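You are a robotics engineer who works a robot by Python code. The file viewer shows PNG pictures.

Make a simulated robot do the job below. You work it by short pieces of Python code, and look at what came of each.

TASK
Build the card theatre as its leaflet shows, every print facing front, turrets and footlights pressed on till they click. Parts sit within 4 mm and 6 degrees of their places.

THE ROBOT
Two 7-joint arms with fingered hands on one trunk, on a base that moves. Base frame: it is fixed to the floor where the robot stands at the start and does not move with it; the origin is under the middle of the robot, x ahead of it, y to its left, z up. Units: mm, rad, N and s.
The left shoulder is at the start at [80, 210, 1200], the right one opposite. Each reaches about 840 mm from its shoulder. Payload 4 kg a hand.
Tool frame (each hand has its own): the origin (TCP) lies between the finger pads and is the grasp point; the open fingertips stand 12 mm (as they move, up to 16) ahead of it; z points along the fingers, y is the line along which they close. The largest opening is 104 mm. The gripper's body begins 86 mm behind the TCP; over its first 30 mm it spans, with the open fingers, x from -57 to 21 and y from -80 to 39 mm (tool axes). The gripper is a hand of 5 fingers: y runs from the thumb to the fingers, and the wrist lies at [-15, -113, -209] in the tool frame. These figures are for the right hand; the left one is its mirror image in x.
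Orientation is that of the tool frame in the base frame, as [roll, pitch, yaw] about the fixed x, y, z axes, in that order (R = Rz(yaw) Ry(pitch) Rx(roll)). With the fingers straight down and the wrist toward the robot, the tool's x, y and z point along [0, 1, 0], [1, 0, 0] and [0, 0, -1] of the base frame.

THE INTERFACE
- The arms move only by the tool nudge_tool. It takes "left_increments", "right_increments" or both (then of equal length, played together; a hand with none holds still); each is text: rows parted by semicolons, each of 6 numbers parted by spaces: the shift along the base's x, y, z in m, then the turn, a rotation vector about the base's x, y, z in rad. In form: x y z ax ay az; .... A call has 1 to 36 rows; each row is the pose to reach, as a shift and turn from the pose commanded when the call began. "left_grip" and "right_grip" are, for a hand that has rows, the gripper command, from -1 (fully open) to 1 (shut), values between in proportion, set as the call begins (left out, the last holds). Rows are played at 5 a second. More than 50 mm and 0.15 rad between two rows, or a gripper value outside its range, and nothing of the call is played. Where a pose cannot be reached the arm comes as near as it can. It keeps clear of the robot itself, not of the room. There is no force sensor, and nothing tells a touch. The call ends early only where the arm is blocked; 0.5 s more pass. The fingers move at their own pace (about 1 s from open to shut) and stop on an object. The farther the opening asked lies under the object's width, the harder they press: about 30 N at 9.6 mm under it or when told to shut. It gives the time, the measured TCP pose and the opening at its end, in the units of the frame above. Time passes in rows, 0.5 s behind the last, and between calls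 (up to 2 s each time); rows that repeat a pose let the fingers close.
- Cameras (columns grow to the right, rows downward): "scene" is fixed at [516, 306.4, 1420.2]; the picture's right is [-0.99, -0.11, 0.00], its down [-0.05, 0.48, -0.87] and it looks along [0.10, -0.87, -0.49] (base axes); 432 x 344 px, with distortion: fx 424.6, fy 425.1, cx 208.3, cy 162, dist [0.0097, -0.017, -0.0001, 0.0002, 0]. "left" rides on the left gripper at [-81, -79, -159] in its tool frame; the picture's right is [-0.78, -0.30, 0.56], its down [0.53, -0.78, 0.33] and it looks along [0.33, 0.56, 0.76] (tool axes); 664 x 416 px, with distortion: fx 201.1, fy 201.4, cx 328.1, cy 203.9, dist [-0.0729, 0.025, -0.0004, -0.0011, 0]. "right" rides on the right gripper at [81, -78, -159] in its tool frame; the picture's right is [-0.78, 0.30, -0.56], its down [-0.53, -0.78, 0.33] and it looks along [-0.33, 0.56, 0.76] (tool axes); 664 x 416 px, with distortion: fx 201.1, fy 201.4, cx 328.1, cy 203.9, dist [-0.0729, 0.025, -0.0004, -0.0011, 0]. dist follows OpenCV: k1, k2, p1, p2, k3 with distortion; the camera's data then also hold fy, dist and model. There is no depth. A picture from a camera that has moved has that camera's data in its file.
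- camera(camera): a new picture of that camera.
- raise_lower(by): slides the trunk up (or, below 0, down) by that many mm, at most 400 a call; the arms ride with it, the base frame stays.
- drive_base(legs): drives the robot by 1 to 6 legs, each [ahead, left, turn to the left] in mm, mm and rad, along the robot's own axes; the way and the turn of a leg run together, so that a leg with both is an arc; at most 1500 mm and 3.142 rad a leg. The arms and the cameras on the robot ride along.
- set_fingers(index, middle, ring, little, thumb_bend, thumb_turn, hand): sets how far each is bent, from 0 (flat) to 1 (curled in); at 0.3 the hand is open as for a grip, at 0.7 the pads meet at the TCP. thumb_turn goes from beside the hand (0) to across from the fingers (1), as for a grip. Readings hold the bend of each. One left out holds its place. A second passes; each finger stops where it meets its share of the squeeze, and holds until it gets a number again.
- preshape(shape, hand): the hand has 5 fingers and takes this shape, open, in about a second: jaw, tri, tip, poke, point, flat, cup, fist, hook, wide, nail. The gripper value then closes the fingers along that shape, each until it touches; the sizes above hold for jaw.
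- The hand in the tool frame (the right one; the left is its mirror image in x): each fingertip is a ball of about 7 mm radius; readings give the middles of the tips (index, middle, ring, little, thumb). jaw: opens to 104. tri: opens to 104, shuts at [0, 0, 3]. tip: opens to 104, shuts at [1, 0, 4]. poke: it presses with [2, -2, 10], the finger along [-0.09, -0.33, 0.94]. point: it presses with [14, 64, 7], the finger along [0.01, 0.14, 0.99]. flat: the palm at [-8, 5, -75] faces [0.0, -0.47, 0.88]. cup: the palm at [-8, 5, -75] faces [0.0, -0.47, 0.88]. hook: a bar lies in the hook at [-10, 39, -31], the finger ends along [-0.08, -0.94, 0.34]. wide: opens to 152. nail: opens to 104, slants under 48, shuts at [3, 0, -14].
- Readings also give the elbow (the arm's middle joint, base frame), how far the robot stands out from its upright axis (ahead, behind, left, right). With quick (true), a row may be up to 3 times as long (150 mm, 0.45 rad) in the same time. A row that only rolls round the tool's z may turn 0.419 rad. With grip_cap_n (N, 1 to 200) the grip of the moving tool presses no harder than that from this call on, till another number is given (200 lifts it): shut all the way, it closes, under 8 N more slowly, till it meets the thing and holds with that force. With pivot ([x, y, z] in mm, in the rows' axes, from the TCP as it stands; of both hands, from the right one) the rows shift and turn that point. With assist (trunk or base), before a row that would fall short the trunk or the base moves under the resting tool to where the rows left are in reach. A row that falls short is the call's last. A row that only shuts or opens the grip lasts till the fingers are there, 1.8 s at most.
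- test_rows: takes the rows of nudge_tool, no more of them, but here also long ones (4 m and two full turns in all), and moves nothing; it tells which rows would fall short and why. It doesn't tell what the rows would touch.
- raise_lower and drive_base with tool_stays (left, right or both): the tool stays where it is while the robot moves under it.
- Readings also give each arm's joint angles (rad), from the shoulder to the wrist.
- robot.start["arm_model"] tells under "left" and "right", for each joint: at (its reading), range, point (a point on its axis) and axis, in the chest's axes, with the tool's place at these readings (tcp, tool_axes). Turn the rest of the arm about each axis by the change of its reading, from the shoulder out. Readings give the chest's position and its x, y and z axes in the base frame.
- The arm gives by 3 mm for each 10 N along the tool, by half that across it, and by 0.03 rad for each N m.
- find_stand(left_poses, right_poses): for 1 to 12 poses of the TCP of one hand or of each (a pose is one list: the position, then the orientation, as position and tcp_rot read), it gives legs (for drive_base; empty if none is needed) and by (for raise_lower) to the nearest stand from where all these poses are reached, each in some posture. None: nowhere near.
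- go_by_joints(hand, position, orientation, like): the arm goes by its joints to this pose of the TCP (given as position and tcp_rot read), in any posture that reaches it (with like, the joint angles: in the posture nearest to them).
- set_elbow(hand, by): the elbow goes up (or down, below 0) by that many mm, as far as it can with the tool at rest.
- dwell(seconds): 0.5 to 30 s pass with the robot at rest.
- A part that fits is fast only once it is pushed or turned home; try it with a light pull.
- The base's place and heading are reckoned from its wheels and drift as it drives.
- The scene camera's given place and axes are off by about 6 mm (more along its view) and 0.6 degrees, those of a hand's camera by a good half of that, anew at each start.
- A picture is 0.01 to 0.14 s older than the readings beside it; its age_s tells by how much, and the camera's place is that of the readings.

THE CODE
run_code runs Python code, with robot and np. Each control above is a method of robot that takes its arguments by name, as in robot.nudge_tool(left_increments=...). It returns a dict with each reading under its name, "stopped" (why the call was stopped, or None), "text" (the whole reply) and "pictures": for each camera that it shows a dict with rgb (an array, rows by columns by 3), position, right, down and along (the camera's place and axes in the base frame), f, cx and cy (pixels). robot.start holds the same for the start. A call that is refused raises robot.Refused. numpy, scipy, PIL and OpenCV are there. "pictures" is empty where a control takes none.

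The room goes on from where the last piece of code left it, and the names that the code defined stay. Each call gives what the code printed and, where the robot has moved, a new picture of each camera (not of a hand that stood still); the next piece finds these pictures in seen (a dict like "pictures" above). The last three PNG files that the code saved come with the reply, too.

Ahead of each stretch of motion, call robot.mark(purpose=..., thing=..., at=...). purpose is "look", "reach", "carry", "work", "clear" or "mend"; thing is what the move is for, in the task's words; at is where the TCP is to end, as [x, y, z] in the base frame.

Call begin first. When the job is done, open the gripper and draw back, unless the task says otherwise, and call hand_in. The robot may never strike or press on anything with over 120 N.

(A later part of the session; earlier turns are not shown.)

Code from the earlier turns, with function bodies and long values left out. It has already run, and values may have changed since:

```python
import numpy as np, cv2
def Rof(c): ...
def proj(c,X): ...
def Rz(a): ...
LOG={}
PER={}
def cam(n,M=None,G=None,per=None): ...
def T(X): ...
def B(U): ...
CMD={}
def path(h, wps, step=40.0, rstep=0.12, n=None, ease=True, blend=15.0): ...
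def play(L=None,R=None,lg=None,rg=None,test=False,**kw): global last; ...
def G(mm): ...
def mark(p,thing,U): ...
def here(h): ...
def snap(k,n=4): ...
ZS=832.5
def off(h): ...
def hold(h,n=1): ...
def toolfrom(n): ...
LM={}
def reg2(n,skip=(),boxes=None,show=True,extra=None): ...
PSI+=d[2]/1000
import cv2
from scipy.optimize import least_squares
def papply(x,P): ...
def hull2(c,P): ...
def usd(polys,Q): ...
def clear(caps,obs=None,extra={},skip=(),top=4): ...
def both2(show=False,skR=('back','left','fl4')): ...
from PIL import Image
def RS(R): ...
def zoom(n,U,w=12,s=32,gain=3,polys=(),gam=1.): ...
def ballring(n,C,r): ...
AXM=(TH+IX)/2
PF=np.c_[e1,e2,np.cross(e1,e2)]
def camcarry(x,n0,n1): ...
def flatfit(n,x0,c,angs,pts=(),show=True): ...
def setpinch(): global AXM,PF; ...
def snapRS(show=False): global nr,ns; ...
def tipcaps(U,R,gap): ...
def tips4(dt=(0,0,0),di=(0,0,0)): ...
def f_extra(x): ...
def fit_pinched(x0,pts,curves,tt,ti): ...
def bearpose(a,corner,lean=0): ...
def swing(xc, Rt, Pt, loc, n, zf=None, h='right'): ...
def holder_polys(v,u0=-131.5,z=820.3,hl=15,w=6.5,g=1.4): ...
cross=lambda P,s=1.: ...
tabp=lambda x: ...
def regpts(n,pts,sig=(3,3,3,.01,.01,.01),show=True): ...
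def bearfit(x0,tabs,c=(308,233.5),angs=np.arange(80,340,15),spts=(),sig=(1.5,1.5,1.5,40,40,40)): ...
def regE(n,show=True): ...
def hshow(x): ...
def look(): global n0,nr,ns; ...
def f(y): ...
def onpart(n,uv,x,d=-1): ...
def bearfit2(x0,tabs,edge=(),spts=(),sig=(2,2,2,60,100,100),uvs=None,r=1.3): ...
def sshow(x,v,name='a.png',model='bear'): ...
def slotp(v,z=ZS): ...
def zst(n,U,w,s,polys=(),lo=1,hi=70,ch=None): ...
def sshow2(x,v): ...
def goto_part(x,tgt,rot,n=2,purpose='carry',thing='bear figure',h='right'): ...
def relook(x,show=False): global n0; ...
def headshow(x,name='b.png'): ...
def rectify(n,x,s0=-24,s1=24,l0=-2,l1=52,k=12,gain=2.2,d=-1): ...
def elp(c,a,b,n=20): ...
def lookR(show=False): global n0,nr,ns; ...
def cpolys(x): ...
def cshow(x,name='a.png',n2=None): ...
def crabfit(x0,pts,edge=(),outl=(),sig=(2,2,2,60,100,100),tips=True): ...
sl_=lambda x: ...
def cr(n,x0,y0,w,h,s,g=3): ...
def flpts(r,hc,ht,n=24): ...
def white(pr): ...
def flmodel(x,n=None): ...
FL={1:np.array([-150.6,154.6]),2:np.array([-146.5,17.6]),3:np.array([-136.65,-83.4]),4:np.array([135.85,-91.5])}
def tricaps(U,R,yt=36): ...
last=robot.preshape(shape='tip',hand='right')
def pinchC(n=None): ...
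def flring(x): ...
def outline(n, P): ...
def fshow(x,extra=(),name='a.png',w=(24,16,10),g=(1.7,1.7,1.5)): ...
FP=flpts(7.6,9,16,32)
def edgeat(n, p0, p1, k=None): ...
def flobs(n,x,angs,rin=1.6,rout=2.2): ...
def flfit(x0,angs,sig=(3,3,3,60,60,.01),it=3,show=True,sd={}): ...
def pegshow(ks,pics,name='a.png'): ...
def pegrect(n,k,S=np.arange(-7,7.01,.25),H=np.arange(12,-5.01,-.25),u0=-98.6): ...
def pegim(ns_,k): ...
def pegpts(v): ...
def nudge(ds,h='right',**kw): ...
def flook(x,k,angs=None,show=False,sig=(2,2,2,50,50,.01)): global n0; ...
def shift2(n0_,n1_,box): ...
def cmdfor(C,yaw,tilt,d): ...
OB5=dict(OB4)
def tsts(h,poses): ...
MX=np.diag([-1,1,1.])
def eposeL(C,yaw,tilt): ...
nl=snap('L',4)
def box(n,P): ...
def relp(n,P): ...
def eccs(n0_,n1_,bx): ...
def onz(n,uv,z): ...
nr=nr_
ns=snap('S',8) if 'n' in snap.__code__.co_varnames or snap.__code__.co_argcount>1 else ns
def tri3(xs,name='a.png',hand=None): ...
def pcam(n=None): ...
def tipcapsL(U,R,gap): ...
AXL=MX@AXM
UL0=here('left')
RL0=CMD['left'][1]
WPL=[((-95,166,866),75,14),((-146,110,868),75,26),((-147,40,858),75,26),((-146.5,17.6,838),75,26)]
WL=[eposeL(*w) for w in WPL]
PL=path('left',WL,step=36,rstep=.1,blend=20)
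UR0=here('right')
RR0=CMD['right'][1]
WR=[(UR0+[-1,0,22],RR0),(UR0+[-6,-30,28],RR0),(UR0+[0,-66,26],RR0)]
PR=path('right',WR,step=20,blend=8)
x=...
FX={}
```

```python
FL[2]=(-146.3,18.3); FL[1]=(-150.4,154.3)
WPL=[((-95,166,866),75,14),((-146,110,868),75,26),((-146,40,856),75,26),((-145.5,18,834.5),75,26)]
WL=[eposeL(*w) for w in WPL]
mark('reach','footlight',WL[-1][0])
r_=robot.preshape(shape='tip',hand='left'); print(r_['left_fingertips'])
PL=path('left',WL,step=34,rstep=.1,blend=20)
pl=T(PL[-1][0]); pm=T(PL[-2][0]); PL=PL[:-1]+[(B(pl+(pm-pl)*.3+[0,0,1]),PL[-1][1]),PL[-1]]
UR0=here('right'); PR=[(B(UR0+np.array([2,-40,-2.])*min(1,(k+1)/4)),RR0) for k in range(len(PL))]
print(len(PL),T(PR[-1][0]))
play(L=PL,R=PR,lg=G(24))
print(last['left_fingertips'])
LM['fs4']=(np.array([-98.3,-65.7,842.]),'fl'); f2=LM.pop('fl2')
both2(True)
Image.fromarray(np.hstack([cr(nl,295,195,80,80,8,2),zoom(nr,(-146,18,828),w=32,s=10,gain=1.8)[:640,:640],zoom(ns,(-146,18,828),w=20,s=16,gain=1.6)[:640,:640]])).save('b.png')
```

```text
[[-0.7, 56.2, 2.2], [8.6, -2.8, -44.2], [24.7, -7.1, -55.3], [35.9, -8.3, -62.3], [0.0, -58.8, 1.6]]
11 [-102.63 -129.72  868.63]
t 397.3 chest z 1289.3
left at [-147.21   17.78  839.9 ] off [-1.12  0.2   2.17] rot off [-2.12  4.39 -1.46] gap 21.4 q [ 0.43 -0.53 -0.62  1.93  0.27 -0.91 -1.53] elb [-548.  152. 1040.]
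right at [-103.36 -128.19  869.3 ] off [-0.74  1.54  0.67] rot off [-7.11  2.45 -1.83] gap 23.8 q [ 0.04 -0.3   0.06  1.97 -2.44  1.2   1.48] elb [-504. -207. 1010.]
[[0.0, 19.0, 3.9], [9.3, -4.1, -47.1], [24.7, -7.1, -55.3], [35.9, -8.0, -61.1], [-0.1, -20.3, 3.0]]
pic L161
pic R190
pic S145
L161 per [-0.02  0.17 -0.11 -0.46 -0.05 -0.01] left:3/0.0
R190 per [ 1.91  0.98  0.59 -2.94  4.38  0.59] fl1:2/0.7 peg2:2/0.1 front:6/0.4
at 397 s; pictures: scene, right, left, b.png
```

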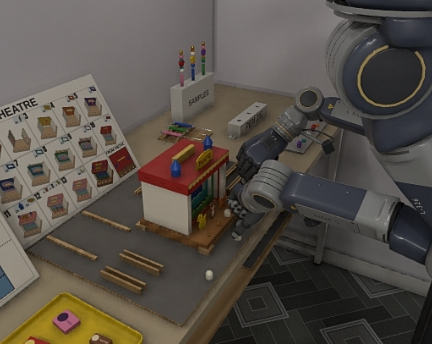

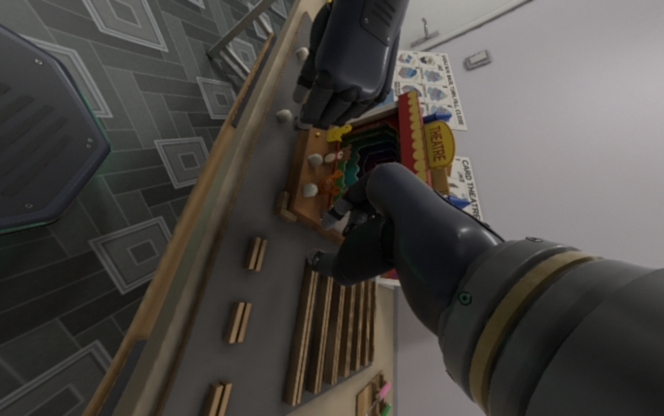

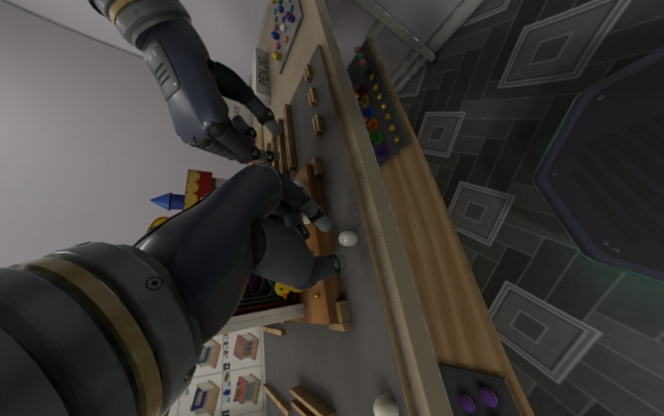

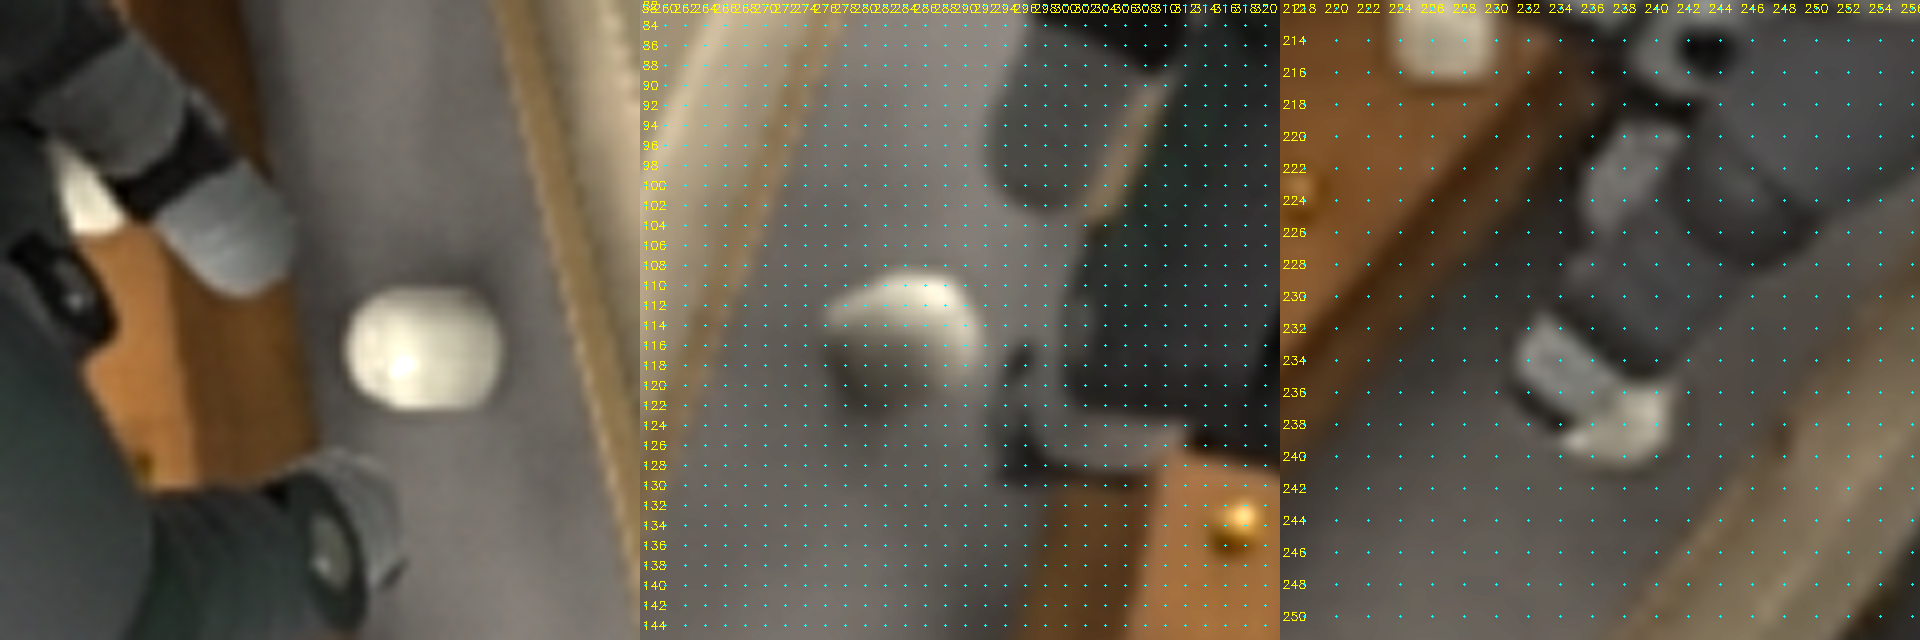

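```python
def tipsL(n=None,st=None):
    n=n or nl; pT,RT=toolfrom(n); return np.array([T(pT+RT@np.array(t)) for t in (st or LOG[n]['state'])['left_fingertips']])
def regfl(n,fls,pts=(),sig=(2,2,2,.006,.006,.006),it=3,show=True):
    p0=PER[n].copy(); sig=np.array(sig,float)
    for k in range(it):
        ob=[(np.r_[P,0,0,0],flobs(n,np.r_[P,0,0,0],a,*((2.5,3) if k==0 else (1.5,2)))) for P,a in fls]
        def f(y):
            c=cam(n,per={n:y}); return np.concatenate([(usd([hull2(c,papply(x_,FP))],o)+.2)/.6 for x_,o in ob]+[(proj(c,B(np.array(P,float)))-np.array(uv))/s for P,uv,s in pts]+[(y-p0)/sig])
        s=least_squares(f,PER[n],x_scale=sig,loss='soft_l1'); PER[n]=s.x
    if show: print('regfl',n,(s.x*[1,1,1,1e3,1e3,1e3]).round(2),'rms',np.sqrt((s.fun[:-6]**2).mean()).round(2))
A18=np.arange(0,360,20)
F2=np.r_[FL[2],811.7]; F1=np.r_[FL[1],811.5]; S3=np.array([-98.1,-21.6,833.4]); S4=np.array([-98.1,-65.7,833.4])
print(proj(cam(nl),B(F1+[0,0,7])),proj(cam(nl),B(np.array([-98.3,65.8,837]))))
regfl(nl,[(F2,A18),(F1,[180,200,220,240,260,280,300,320,340,0])])
regfl(nr,[(F2,A18),(S3,A18),(S4,A18),(F1,[100,120,140,160,180,200,220,240,260,280])])
tp=tipsL(); print(tp[[0,4]].round(1))
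U=(-146,18,830)
Image.fromarray(np.vstack([np.hstack([zst(n,U,w,s,[ballring(n,tp[0],7),ballring(n,tp[4],7.5),outline(n,flring(np.r_[F2,0,0,0]))] if k else [],lo=1,hi=90)[:660,:660] for n,w,s in((nl,30,11),(nr,25,13),(ns,15,22))][:2]+[]) if 0 else np.hstack([cv2.resize(zst(n,U,w,s,[ballring(n,tp[0],7),ballring(n,tp[4],7.5),outline(n,flring(np.r_[F2,0,0,0]))] if k else [],lo=1,hi=90),(660,660)) for n,w,s in((nl,30,11),(nr,24,14),(ns,15,22))]) for k in(0,1)])).save('a.png')
Image.fromarray(zst(nl,(-105,80,830),45,12,[outline(nl,pegpts(65.8)),np.array([[-111.5,-70,ZS],[-111.5,94.55,ZS],[-50,94.55,ZS]])],lo=1,hi=99)).save('b.png')
```

```text
[381.89 408.54] [313.93 295.39]
regfl L161 [-1.11  1.1   0.71 -0.82 -1.11  2.72] rms 0.46
regfl R190 [ 1.84  2.33  1.15 -0.16  4.45  4.17] rms 0.67
[[-139.     0.4  837.3]
 [-149.4   38.3  837.7]]
at 397 s; pictures: a.png, b.png
```

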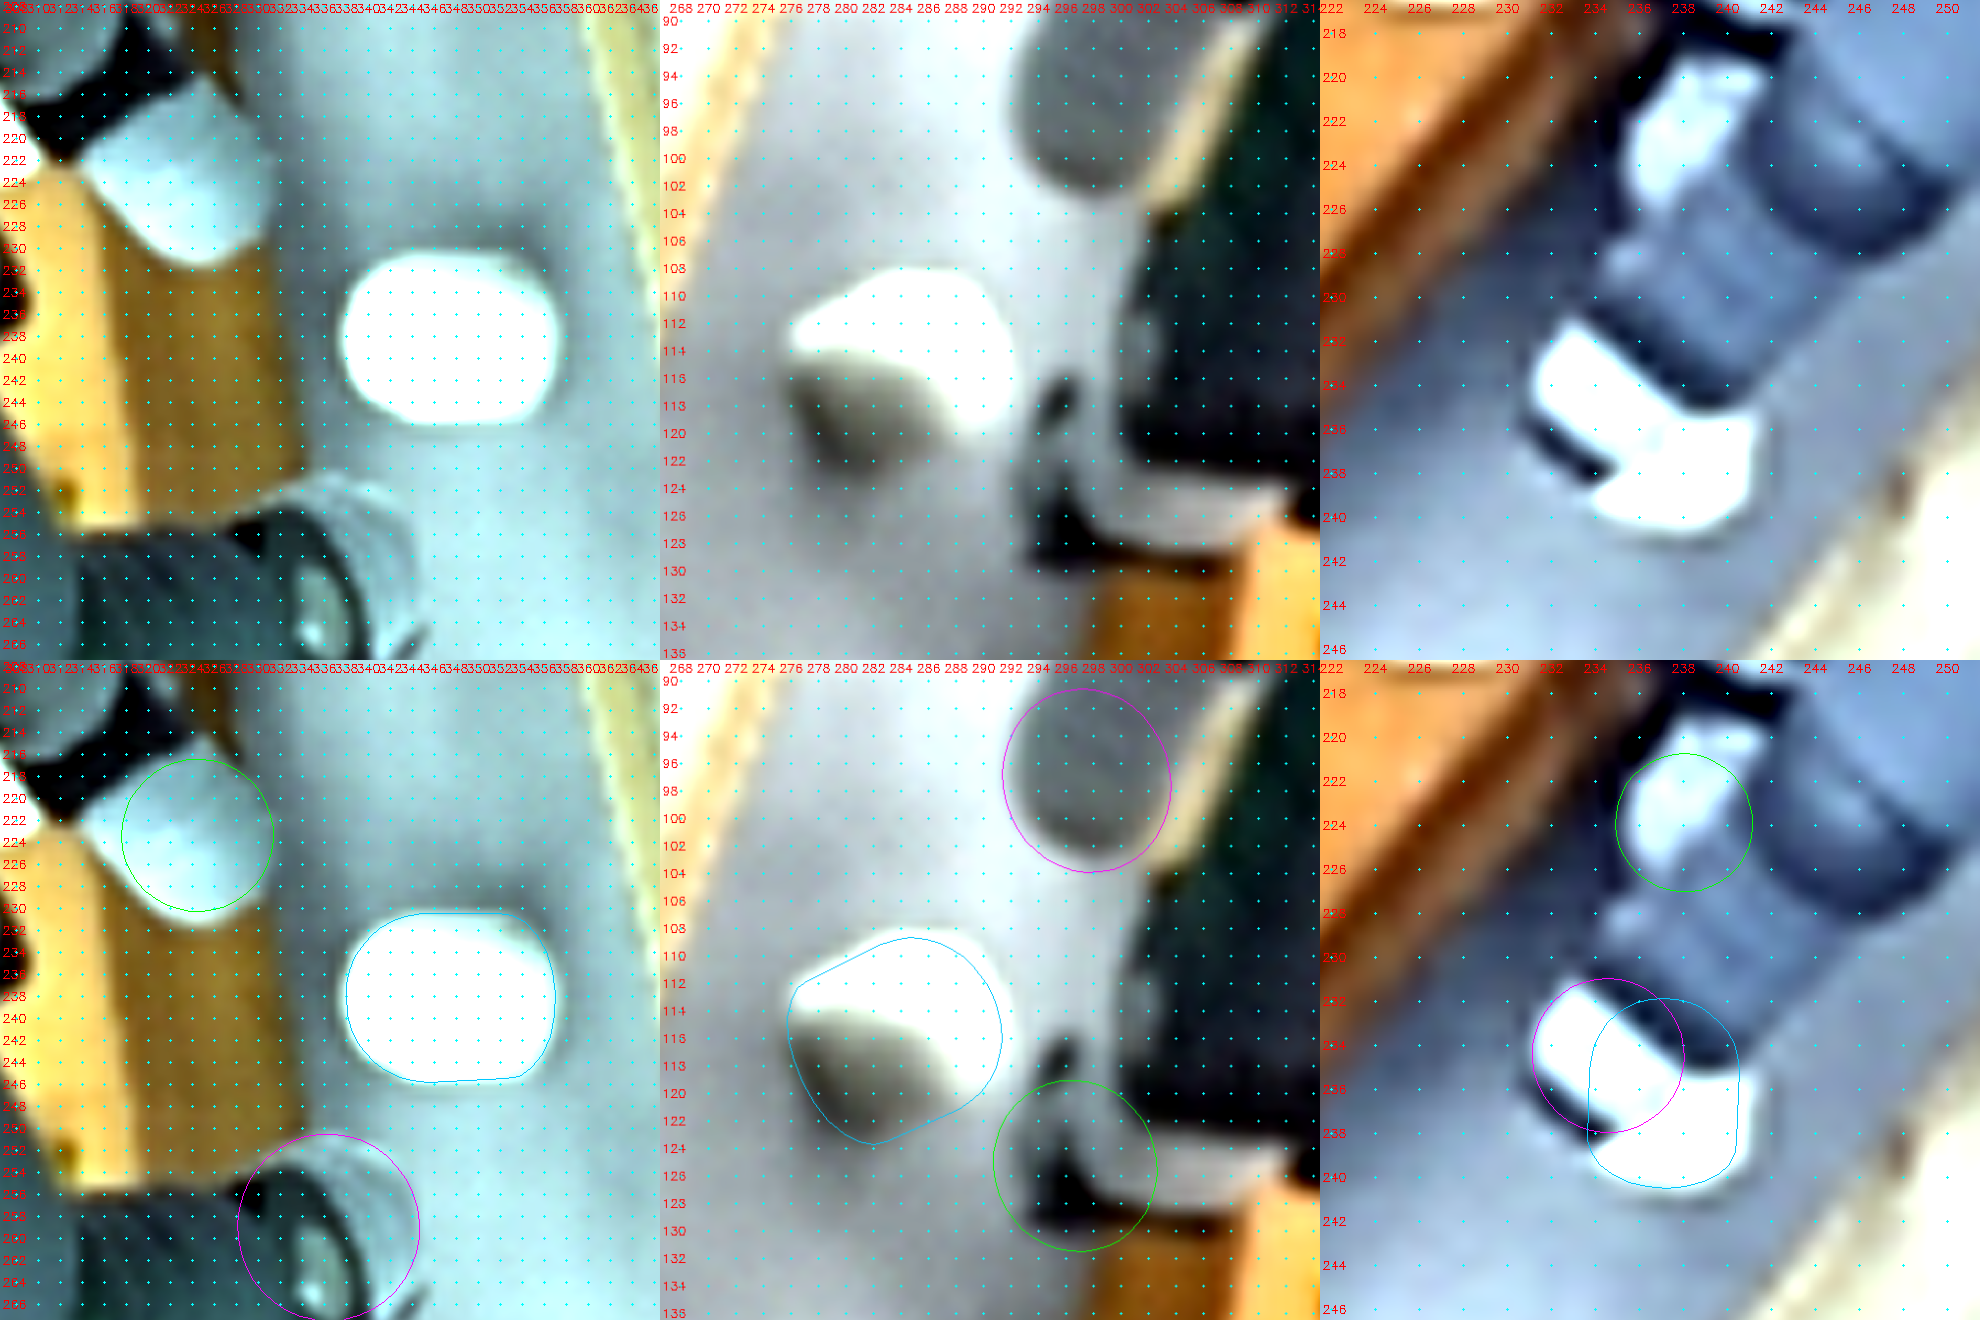

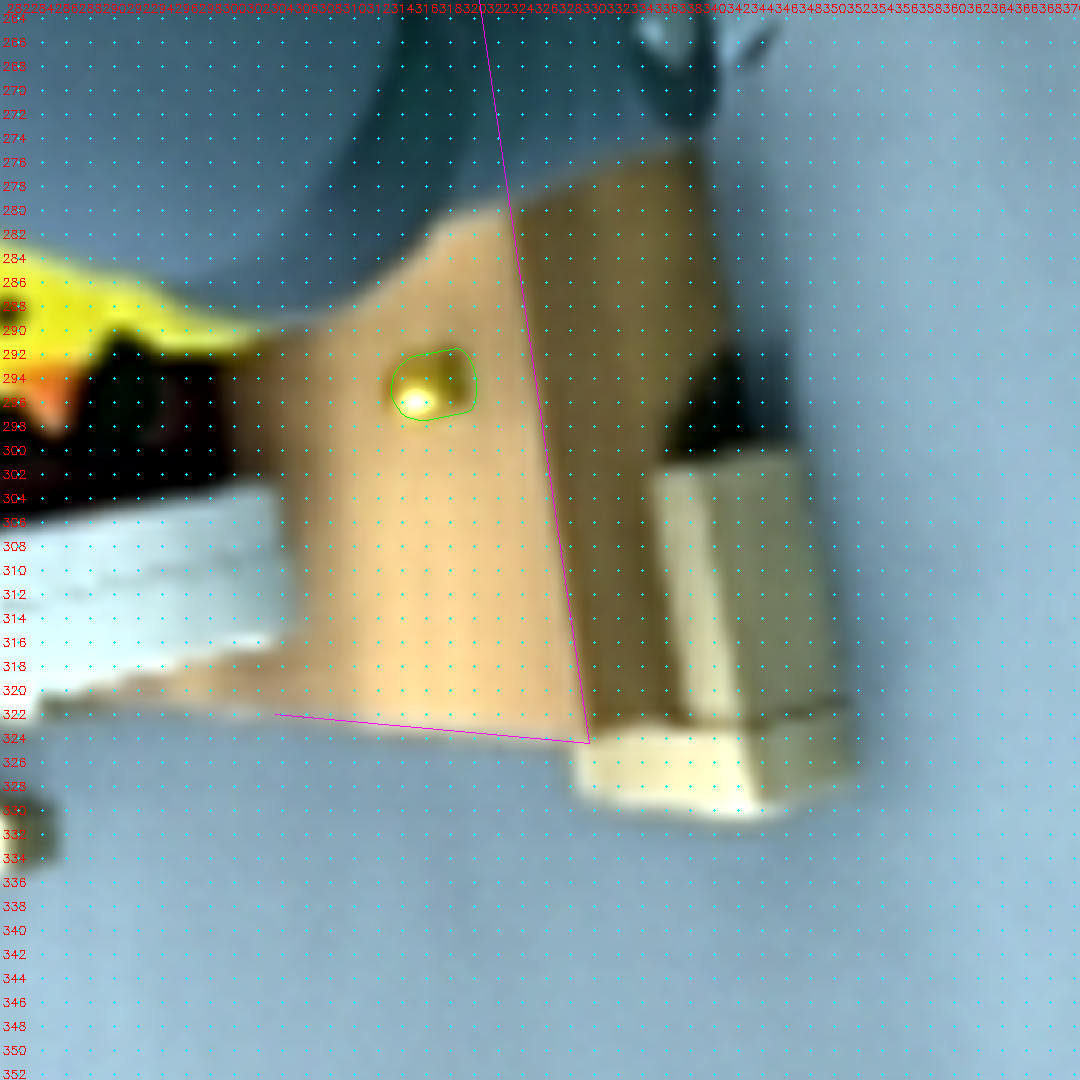

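```python
PCL=Rof(cam(nl))@(B(np.array([-144.9,19.8,837.1]))-cam(nl)['position'])
def pcl(n=None):
    c=cam(n or nl); return T(c['position']+Rof(c).T@PCL)
def look3(nL=4,nR=4):
    global nl,nr,ns
    pl,pr=PER[nl],PER[nr]; nl=snap('L',nL); nr=snap('R',nR); ns=snap('S'); PER[nl]=pl.copy(); PER[nr]=pr.copy()
mark('reach','footlight',here('left')+[-1.4,-1.5,-16.8])
nudge([(-1.4,-1.5,-8),(-1.4,-1.5,-14),(-1.4,-1.5,-16.8)],'left')
look3()
regfl(nl,[(F2,[60,80,100,120,140,160,180,200,-60,-40,-20,0,20,40])])
print(pcl().round(1)); tp=tipsL(); print(tp[[0,4]].round(1),box(nl,F2).round(1))
def showL(U,xs,name='a.png',ex=()):
    tp=tipsL()
    Image.fromarray(np.vstack([np.hstack([cv2.resize(zst(n,U,w,s,[ballring(n,tp[0],7),ballring(n,tp[4],7.5),outline(n,flring(xs))]+[outline(n,E) for E in ex] if k else [],lo=1,hi=98),(660,660)) for n,w,s in((nl,24,14),(nr,20,17),(ns,12,28))]) for k in(0,1)])).save(name)
showL(F2+[0,0,8],np.r_[F2,0,0,0])
```

```text
t 398.3 chest z 1289.8
left at [-148.49   15.99  822.8 ] off [-1.   -0.08  1.87] rot off [-2.89  7.29 -2.46] gap 21.5 q [ 0.44 -0.53 -0.62  1.87  0.29 -0.85 -1.58] elb [-551.  150. 1040.]
pic L162
pic R191
pic S146
regfl L162 [-1.07  0.8   0.94 -0.17 -0.97  2.61] rms 0.56
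[-145.9   17.9  820.3]
[[-140.4   -1.8  820.1]
 [-150.7   36.1  820.4]] [323.2 343.1 232.7 248.8]
at 398 s; pictures: scene, left, a.png
```

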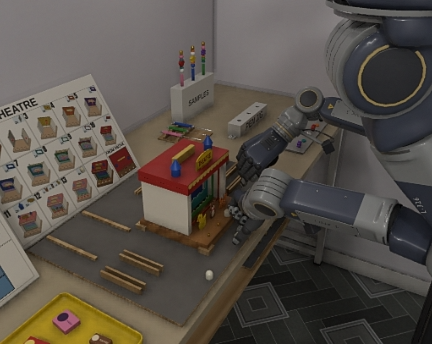

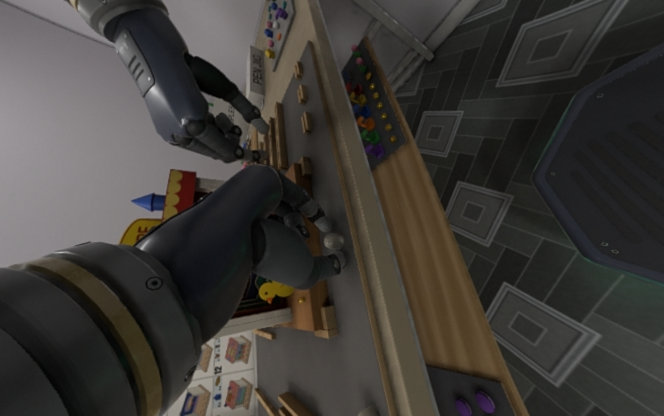

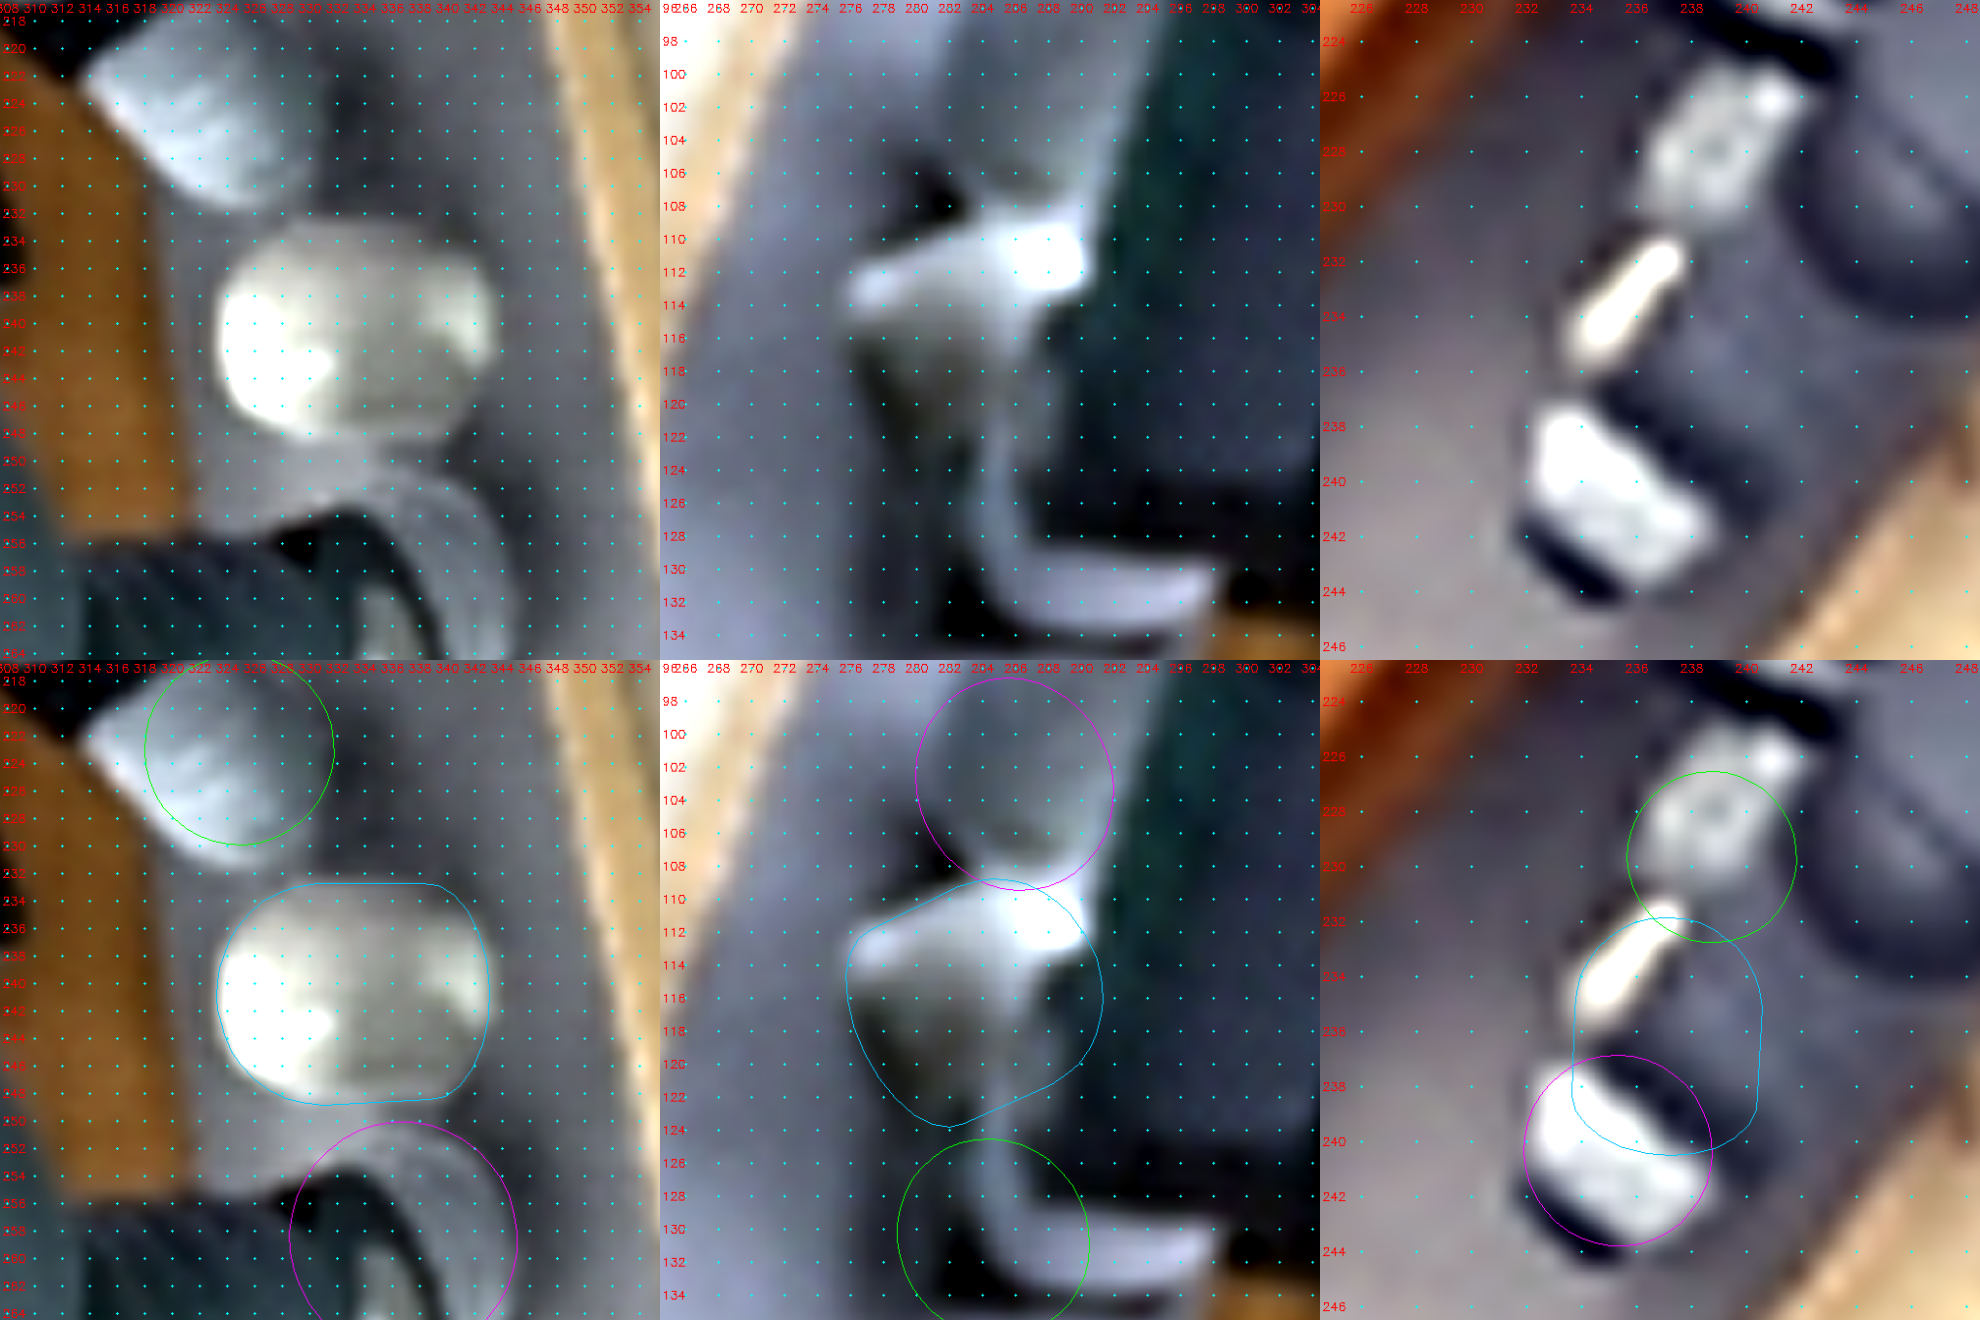

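```python
play(L=hold('left'),lg=1,grip_cap_n=8)
print(last['left_fingertips'][0],last['left_fingertips'][4])
look3()
xg=flfit(np.r_[F2,0,0,0],{nl:[-90,-70,-50,-30,-10,10,30,160,180,200,220,240],nr:[150,170,190,210,230,250]},sig=(1,1,.4,30,30,.01),it=3)
print(pcl().round(1)); showL(F2+[0,0,8],xg)
```

```text
t 399.6 chest z 1289.8
left at [-148.49   15.99  822.9 ] off [-1.   -0.08  1.97] rot off [-2.12  4.39 -1.46] gap 11.2 q [ 0.44 -0.53 -0.62  1.87  0.29 -0.85 -1.57] elb [-551.  150. 1040.]
[-0.4, 12.1, 4.6] [0.2, -12.0, 3.1]
pic L163
pic R192
pic S147
fl [-147.1   17.4  812.1   51.9    3.6   -0. ] sd [ 0.3  0.3  0.2 50.4 27.5] {'L163': [-0.4, -0.0, -0.2, -0.4, -0.1, 0.0, 0.5, 0.2, -0.2, 0.3, 0.9, 1.4], 'R192': [0.5, 0.4, 0.2, 0.1, 0.4, -0.1]}
[-146.    17.9  820.3]
at 400 s; pictures: scene, left, a.png
```

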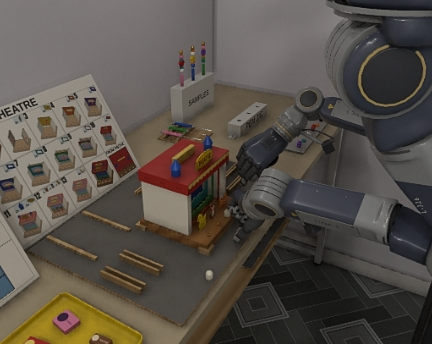

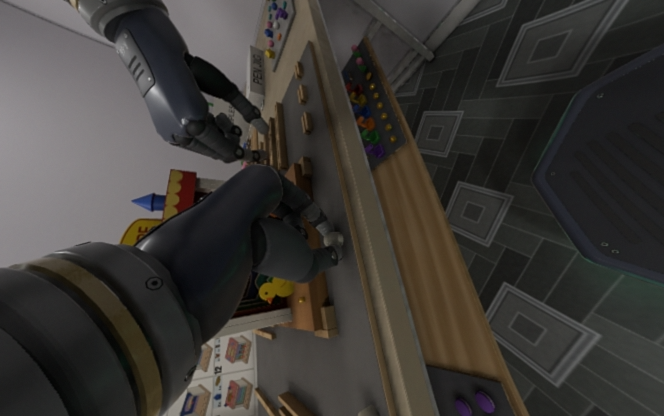

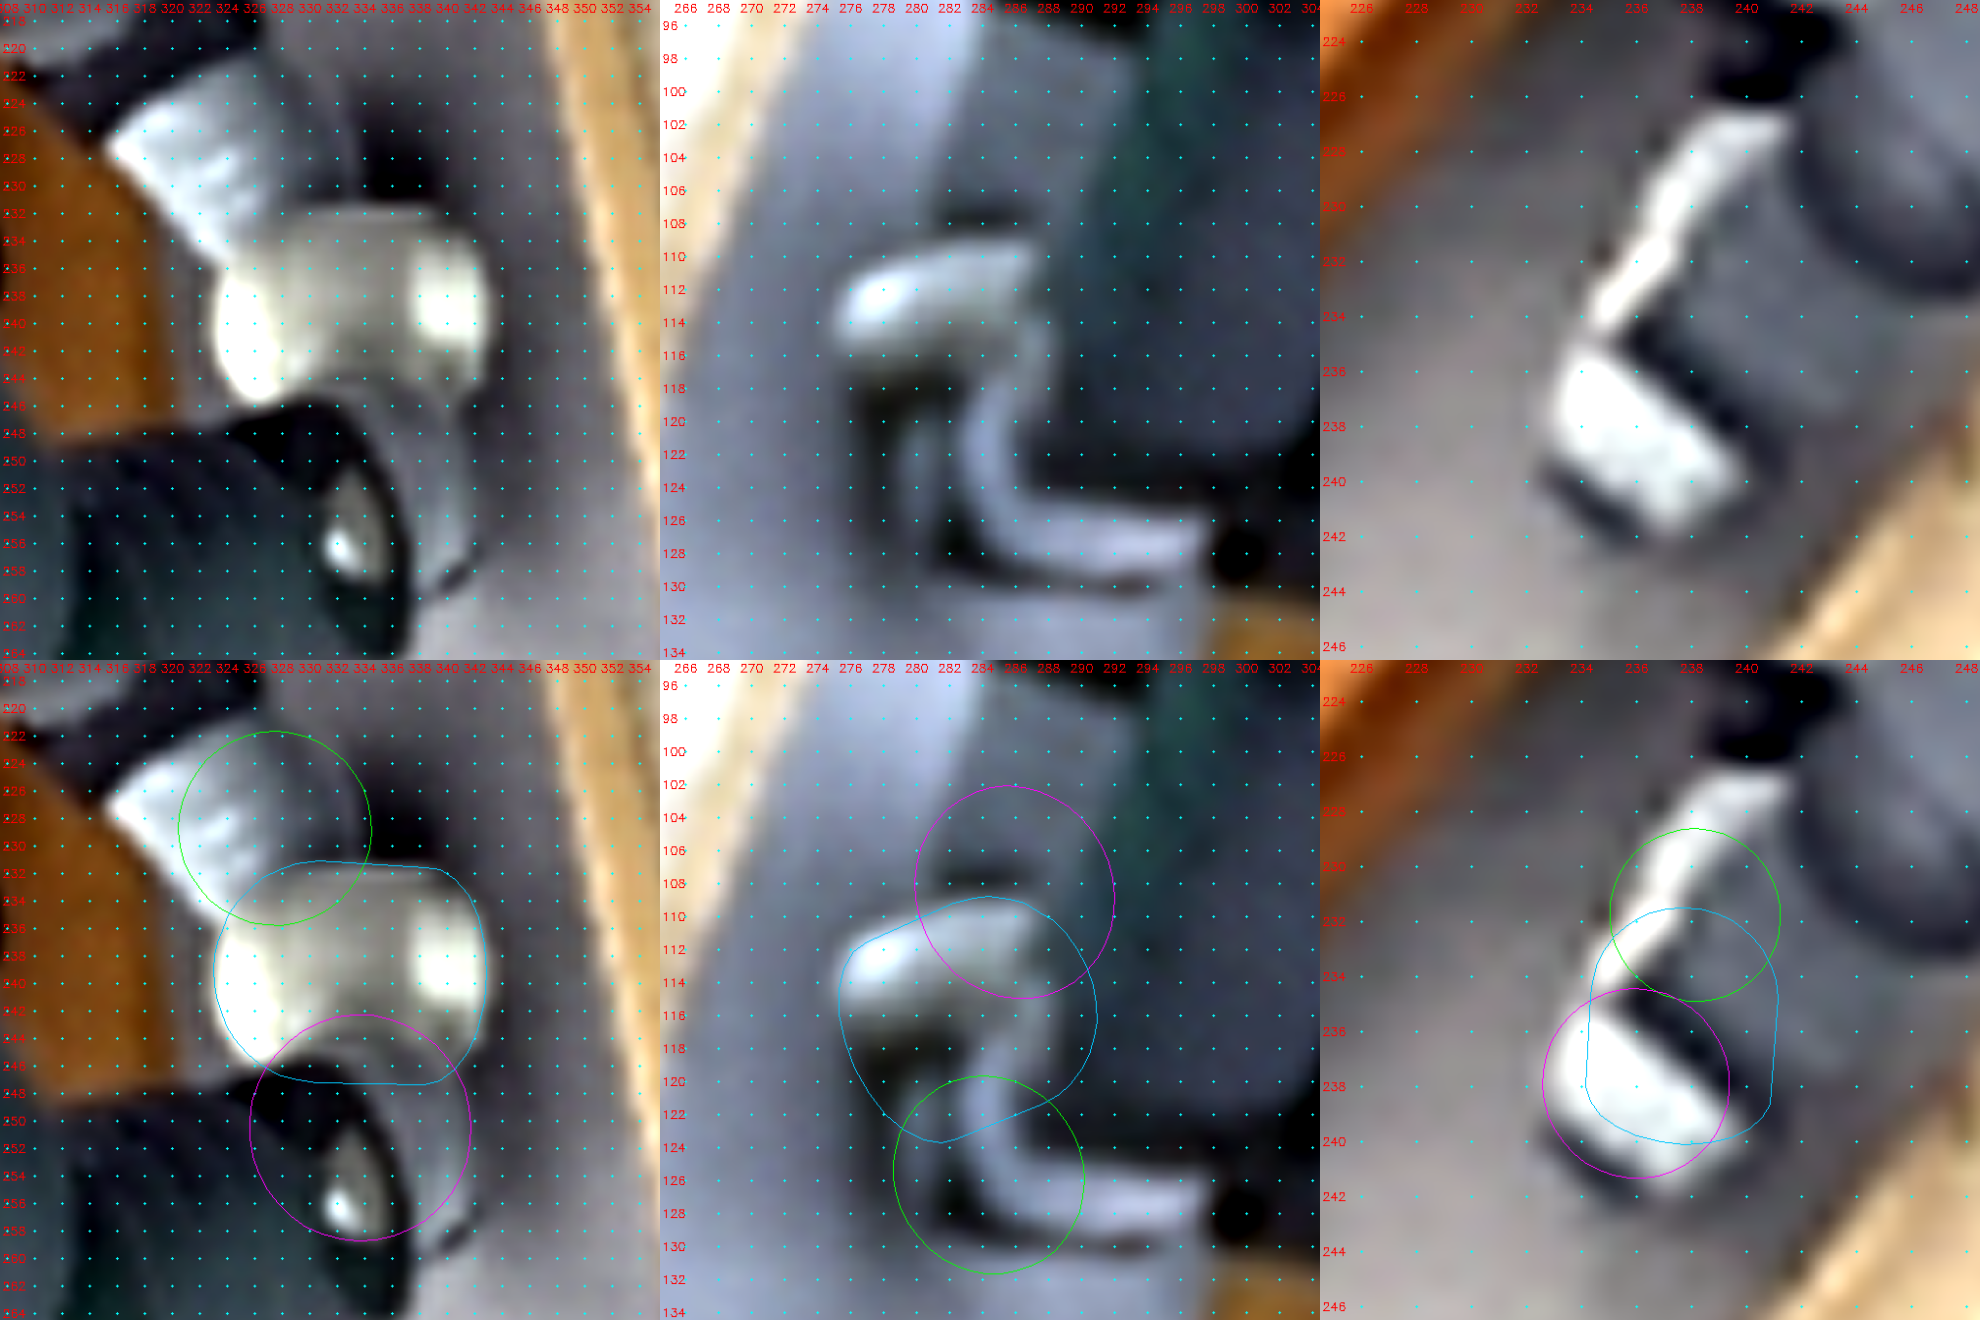

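```python
pgv=21.93
D=np.array([-98.2,pgv,841.8])-[-147,17.5,811.8]; print(D)
U=pcl()-RS(CMD['left'][1])@AXL
print(clear(tipcapsL(U+D-[0,0,9],CMD['left'][1],12),OB5,skip=('peg2','fl2','stage'),top=4))
mark('carry','footlight',here('left')+D)
nudge([(0,0,7),(3,0,23),(14,1.2,34),(31,2.8,35),(43,3.9,32.5),D],'left')
print(last['left_fingertips'][0],last['left_fingertips'][4])
n0=nl; look3()
LM.pop('peg2',None)
reg2(nl,skip=('back','right'),show=True)
xc=camcarry(xg,n0,nl); print(xc.round(1),pcl().round(1))
showL(papply(xc,(0,0,4)),xc,ex=[pegpts(pgv)])
```

```text
[48.8   4.43 30.  ]
[(2.1, 'fs3', 'i2'), (3.4, 'bear', 'r1'), (10.3, 'roof', 'l2'), (12.7, 'peg3', 'i1')]
t 401.3 chest z 1291.9
left at [-98.84  20.68 853.1 ] off [-0.15  0.17  2.17] rot off [-2.64  6.32 -1.46] gap 11.2 q [ 0.54 -0.33 -0.77  1.87  0.27 -1.   -1.42] elb [-499.  165. 1014.]
[-0.4, 12.1, 4.6] [0.2, -12.0, 3.1]
pic L164
pic R193
pic S148
L164 per [-1.26  0.97 -0.1  -1.75 -2.03  0.63] peg1:2/0.2 front:8/0.4 left:4/0.1
[-98.   21.  841.7  52.2   2.7   1.7] [-96.9  21.5 849.8]
at 401 s; pictures: scene, left, a.png
```

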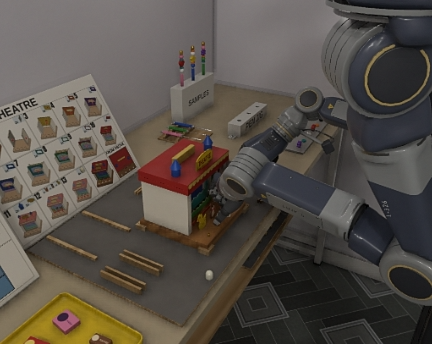

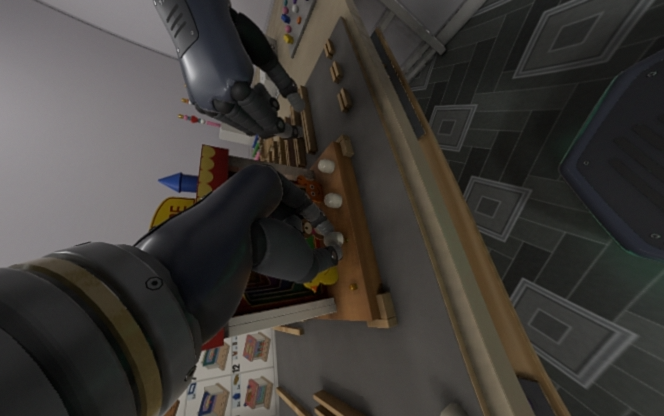

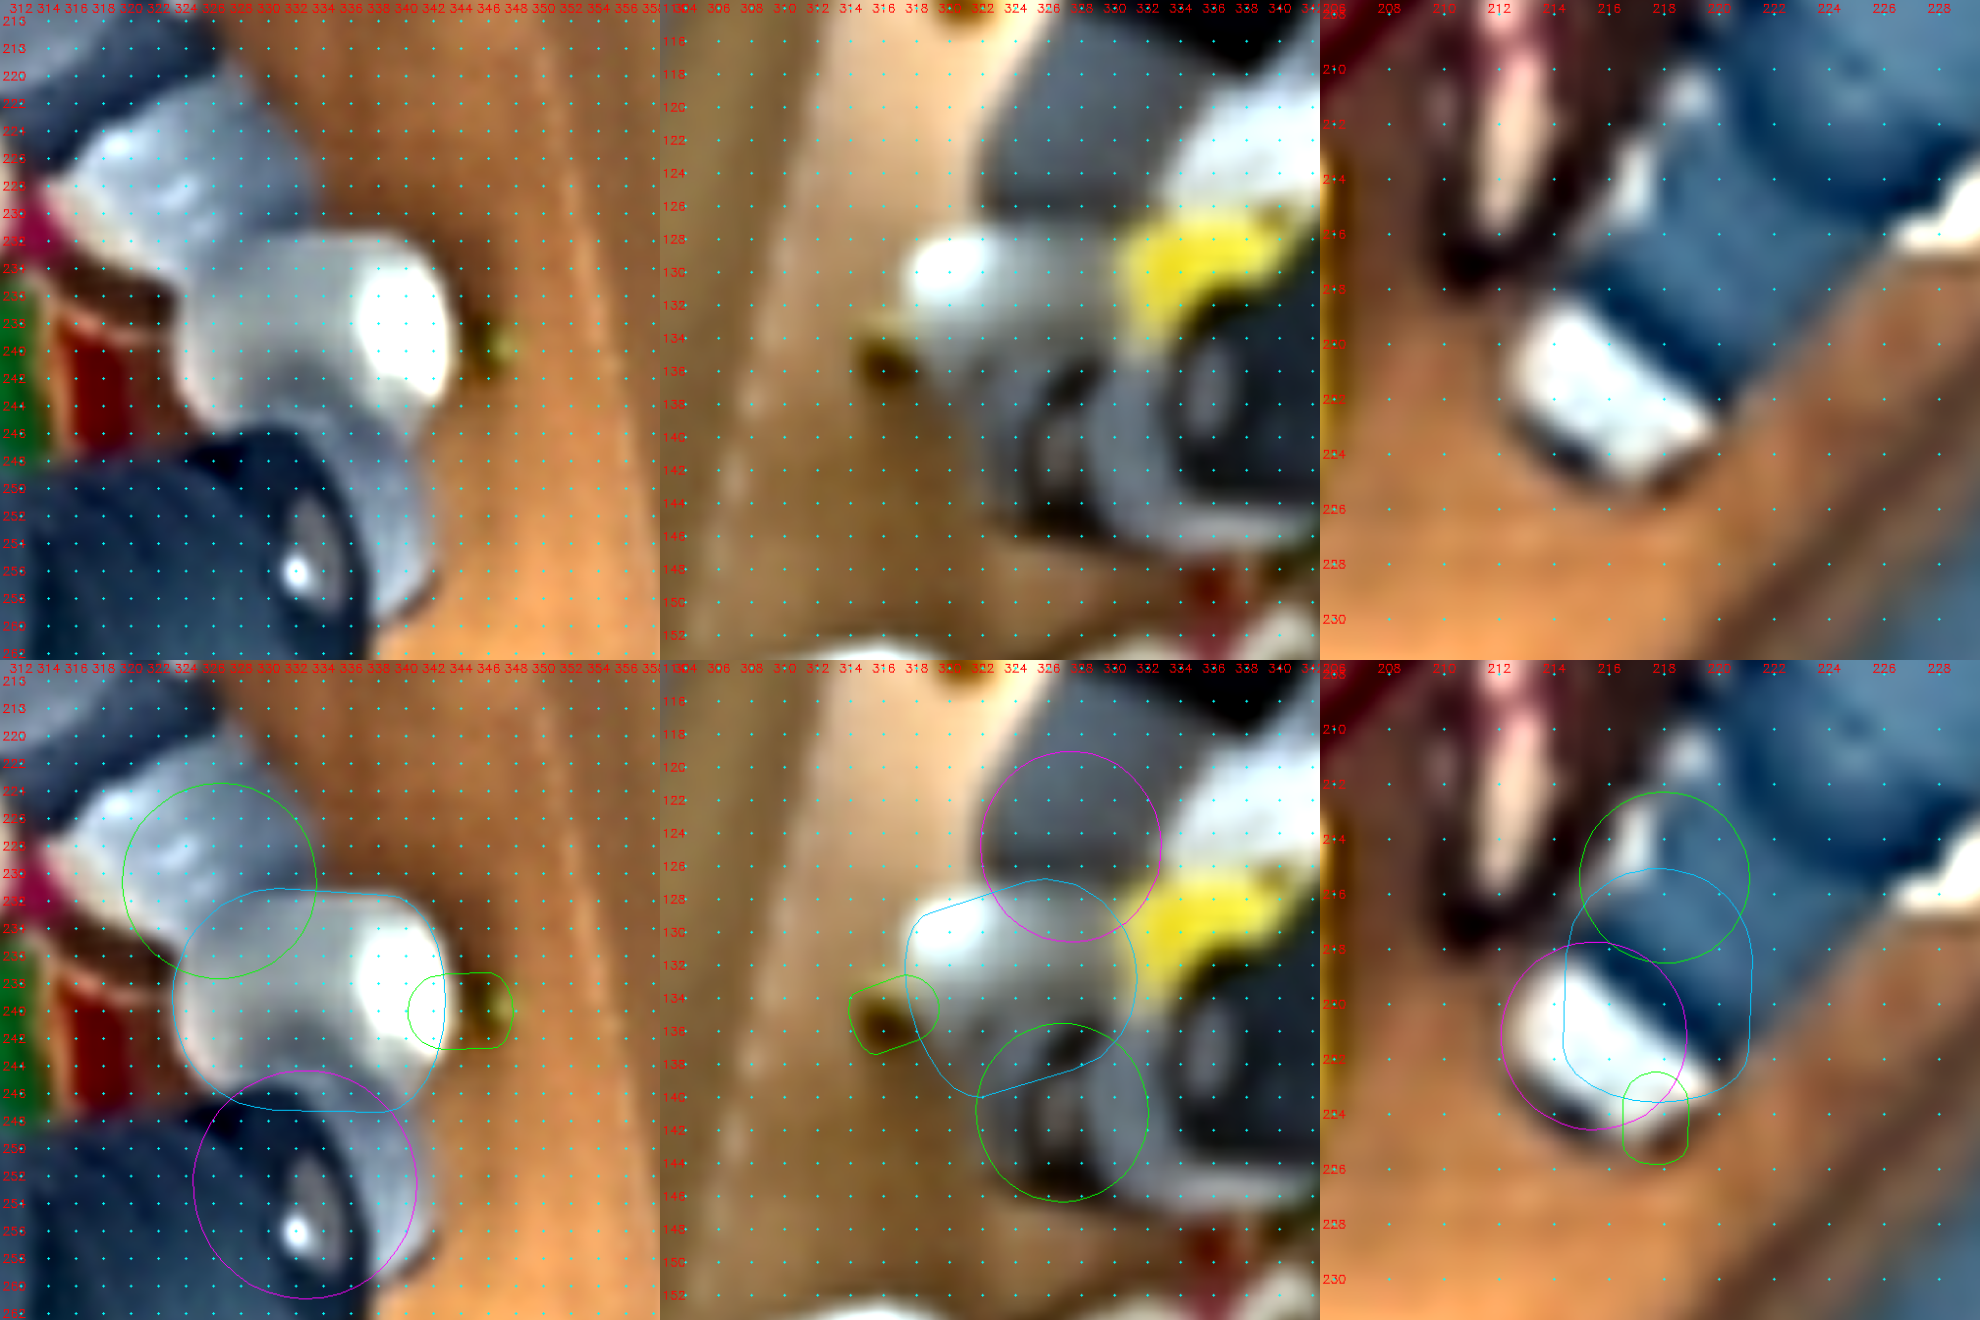

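```python
regfl(nr,[(S3,A18),(S4,A18)],pts=[((-98.4,pgv,834.3),(315.9,135.6),.5)])
ALh=[-110,-90,-70,-50,-30,-10,10,30,45,150,165,180,195]; ARh=[150,170,190,210,230,250,265]
x=flfit(xc*[1,1,1,.3,1,1],{nl:ALh,nr:ARh},sig=(1.5,1.5,1.5,40,40,.01),it=3)
print('off',(x[:3]-[-98.2,pgv,ZS]).round(1))
showL(papply(x,(0,0,4)),x,ex=[pegpts(pgv)+[.3,0,0]])
Image.fromarray(np.hstack([cr(nr,295,80,120,120,8,2.2),cr(ns,185,175,60,60,16,2)])).save('b.png')
```

```text
regfl R193 [1.89 2.76 2.12 1.1  4.83 3.72] rms 0.59
fl [-97.8  21.  841.4  16.7  25.1   1.7] sd [ 0.3  0.3  0.3 32.7 40.9] {'L164': [-0.4, 0.1, 0.3, 0.1, 0.1, 0.2, 0.1, -0.3, 0.8, 0.1, 0.2, -0.1, 0.2], 'R193': [-0.4, 0.4, 0.0, 0.0, 0.3, -0.1, -0.5]}
off [ 0.4 -0.9  8.6]
at 401 s; pictures: a.png, b.png
```

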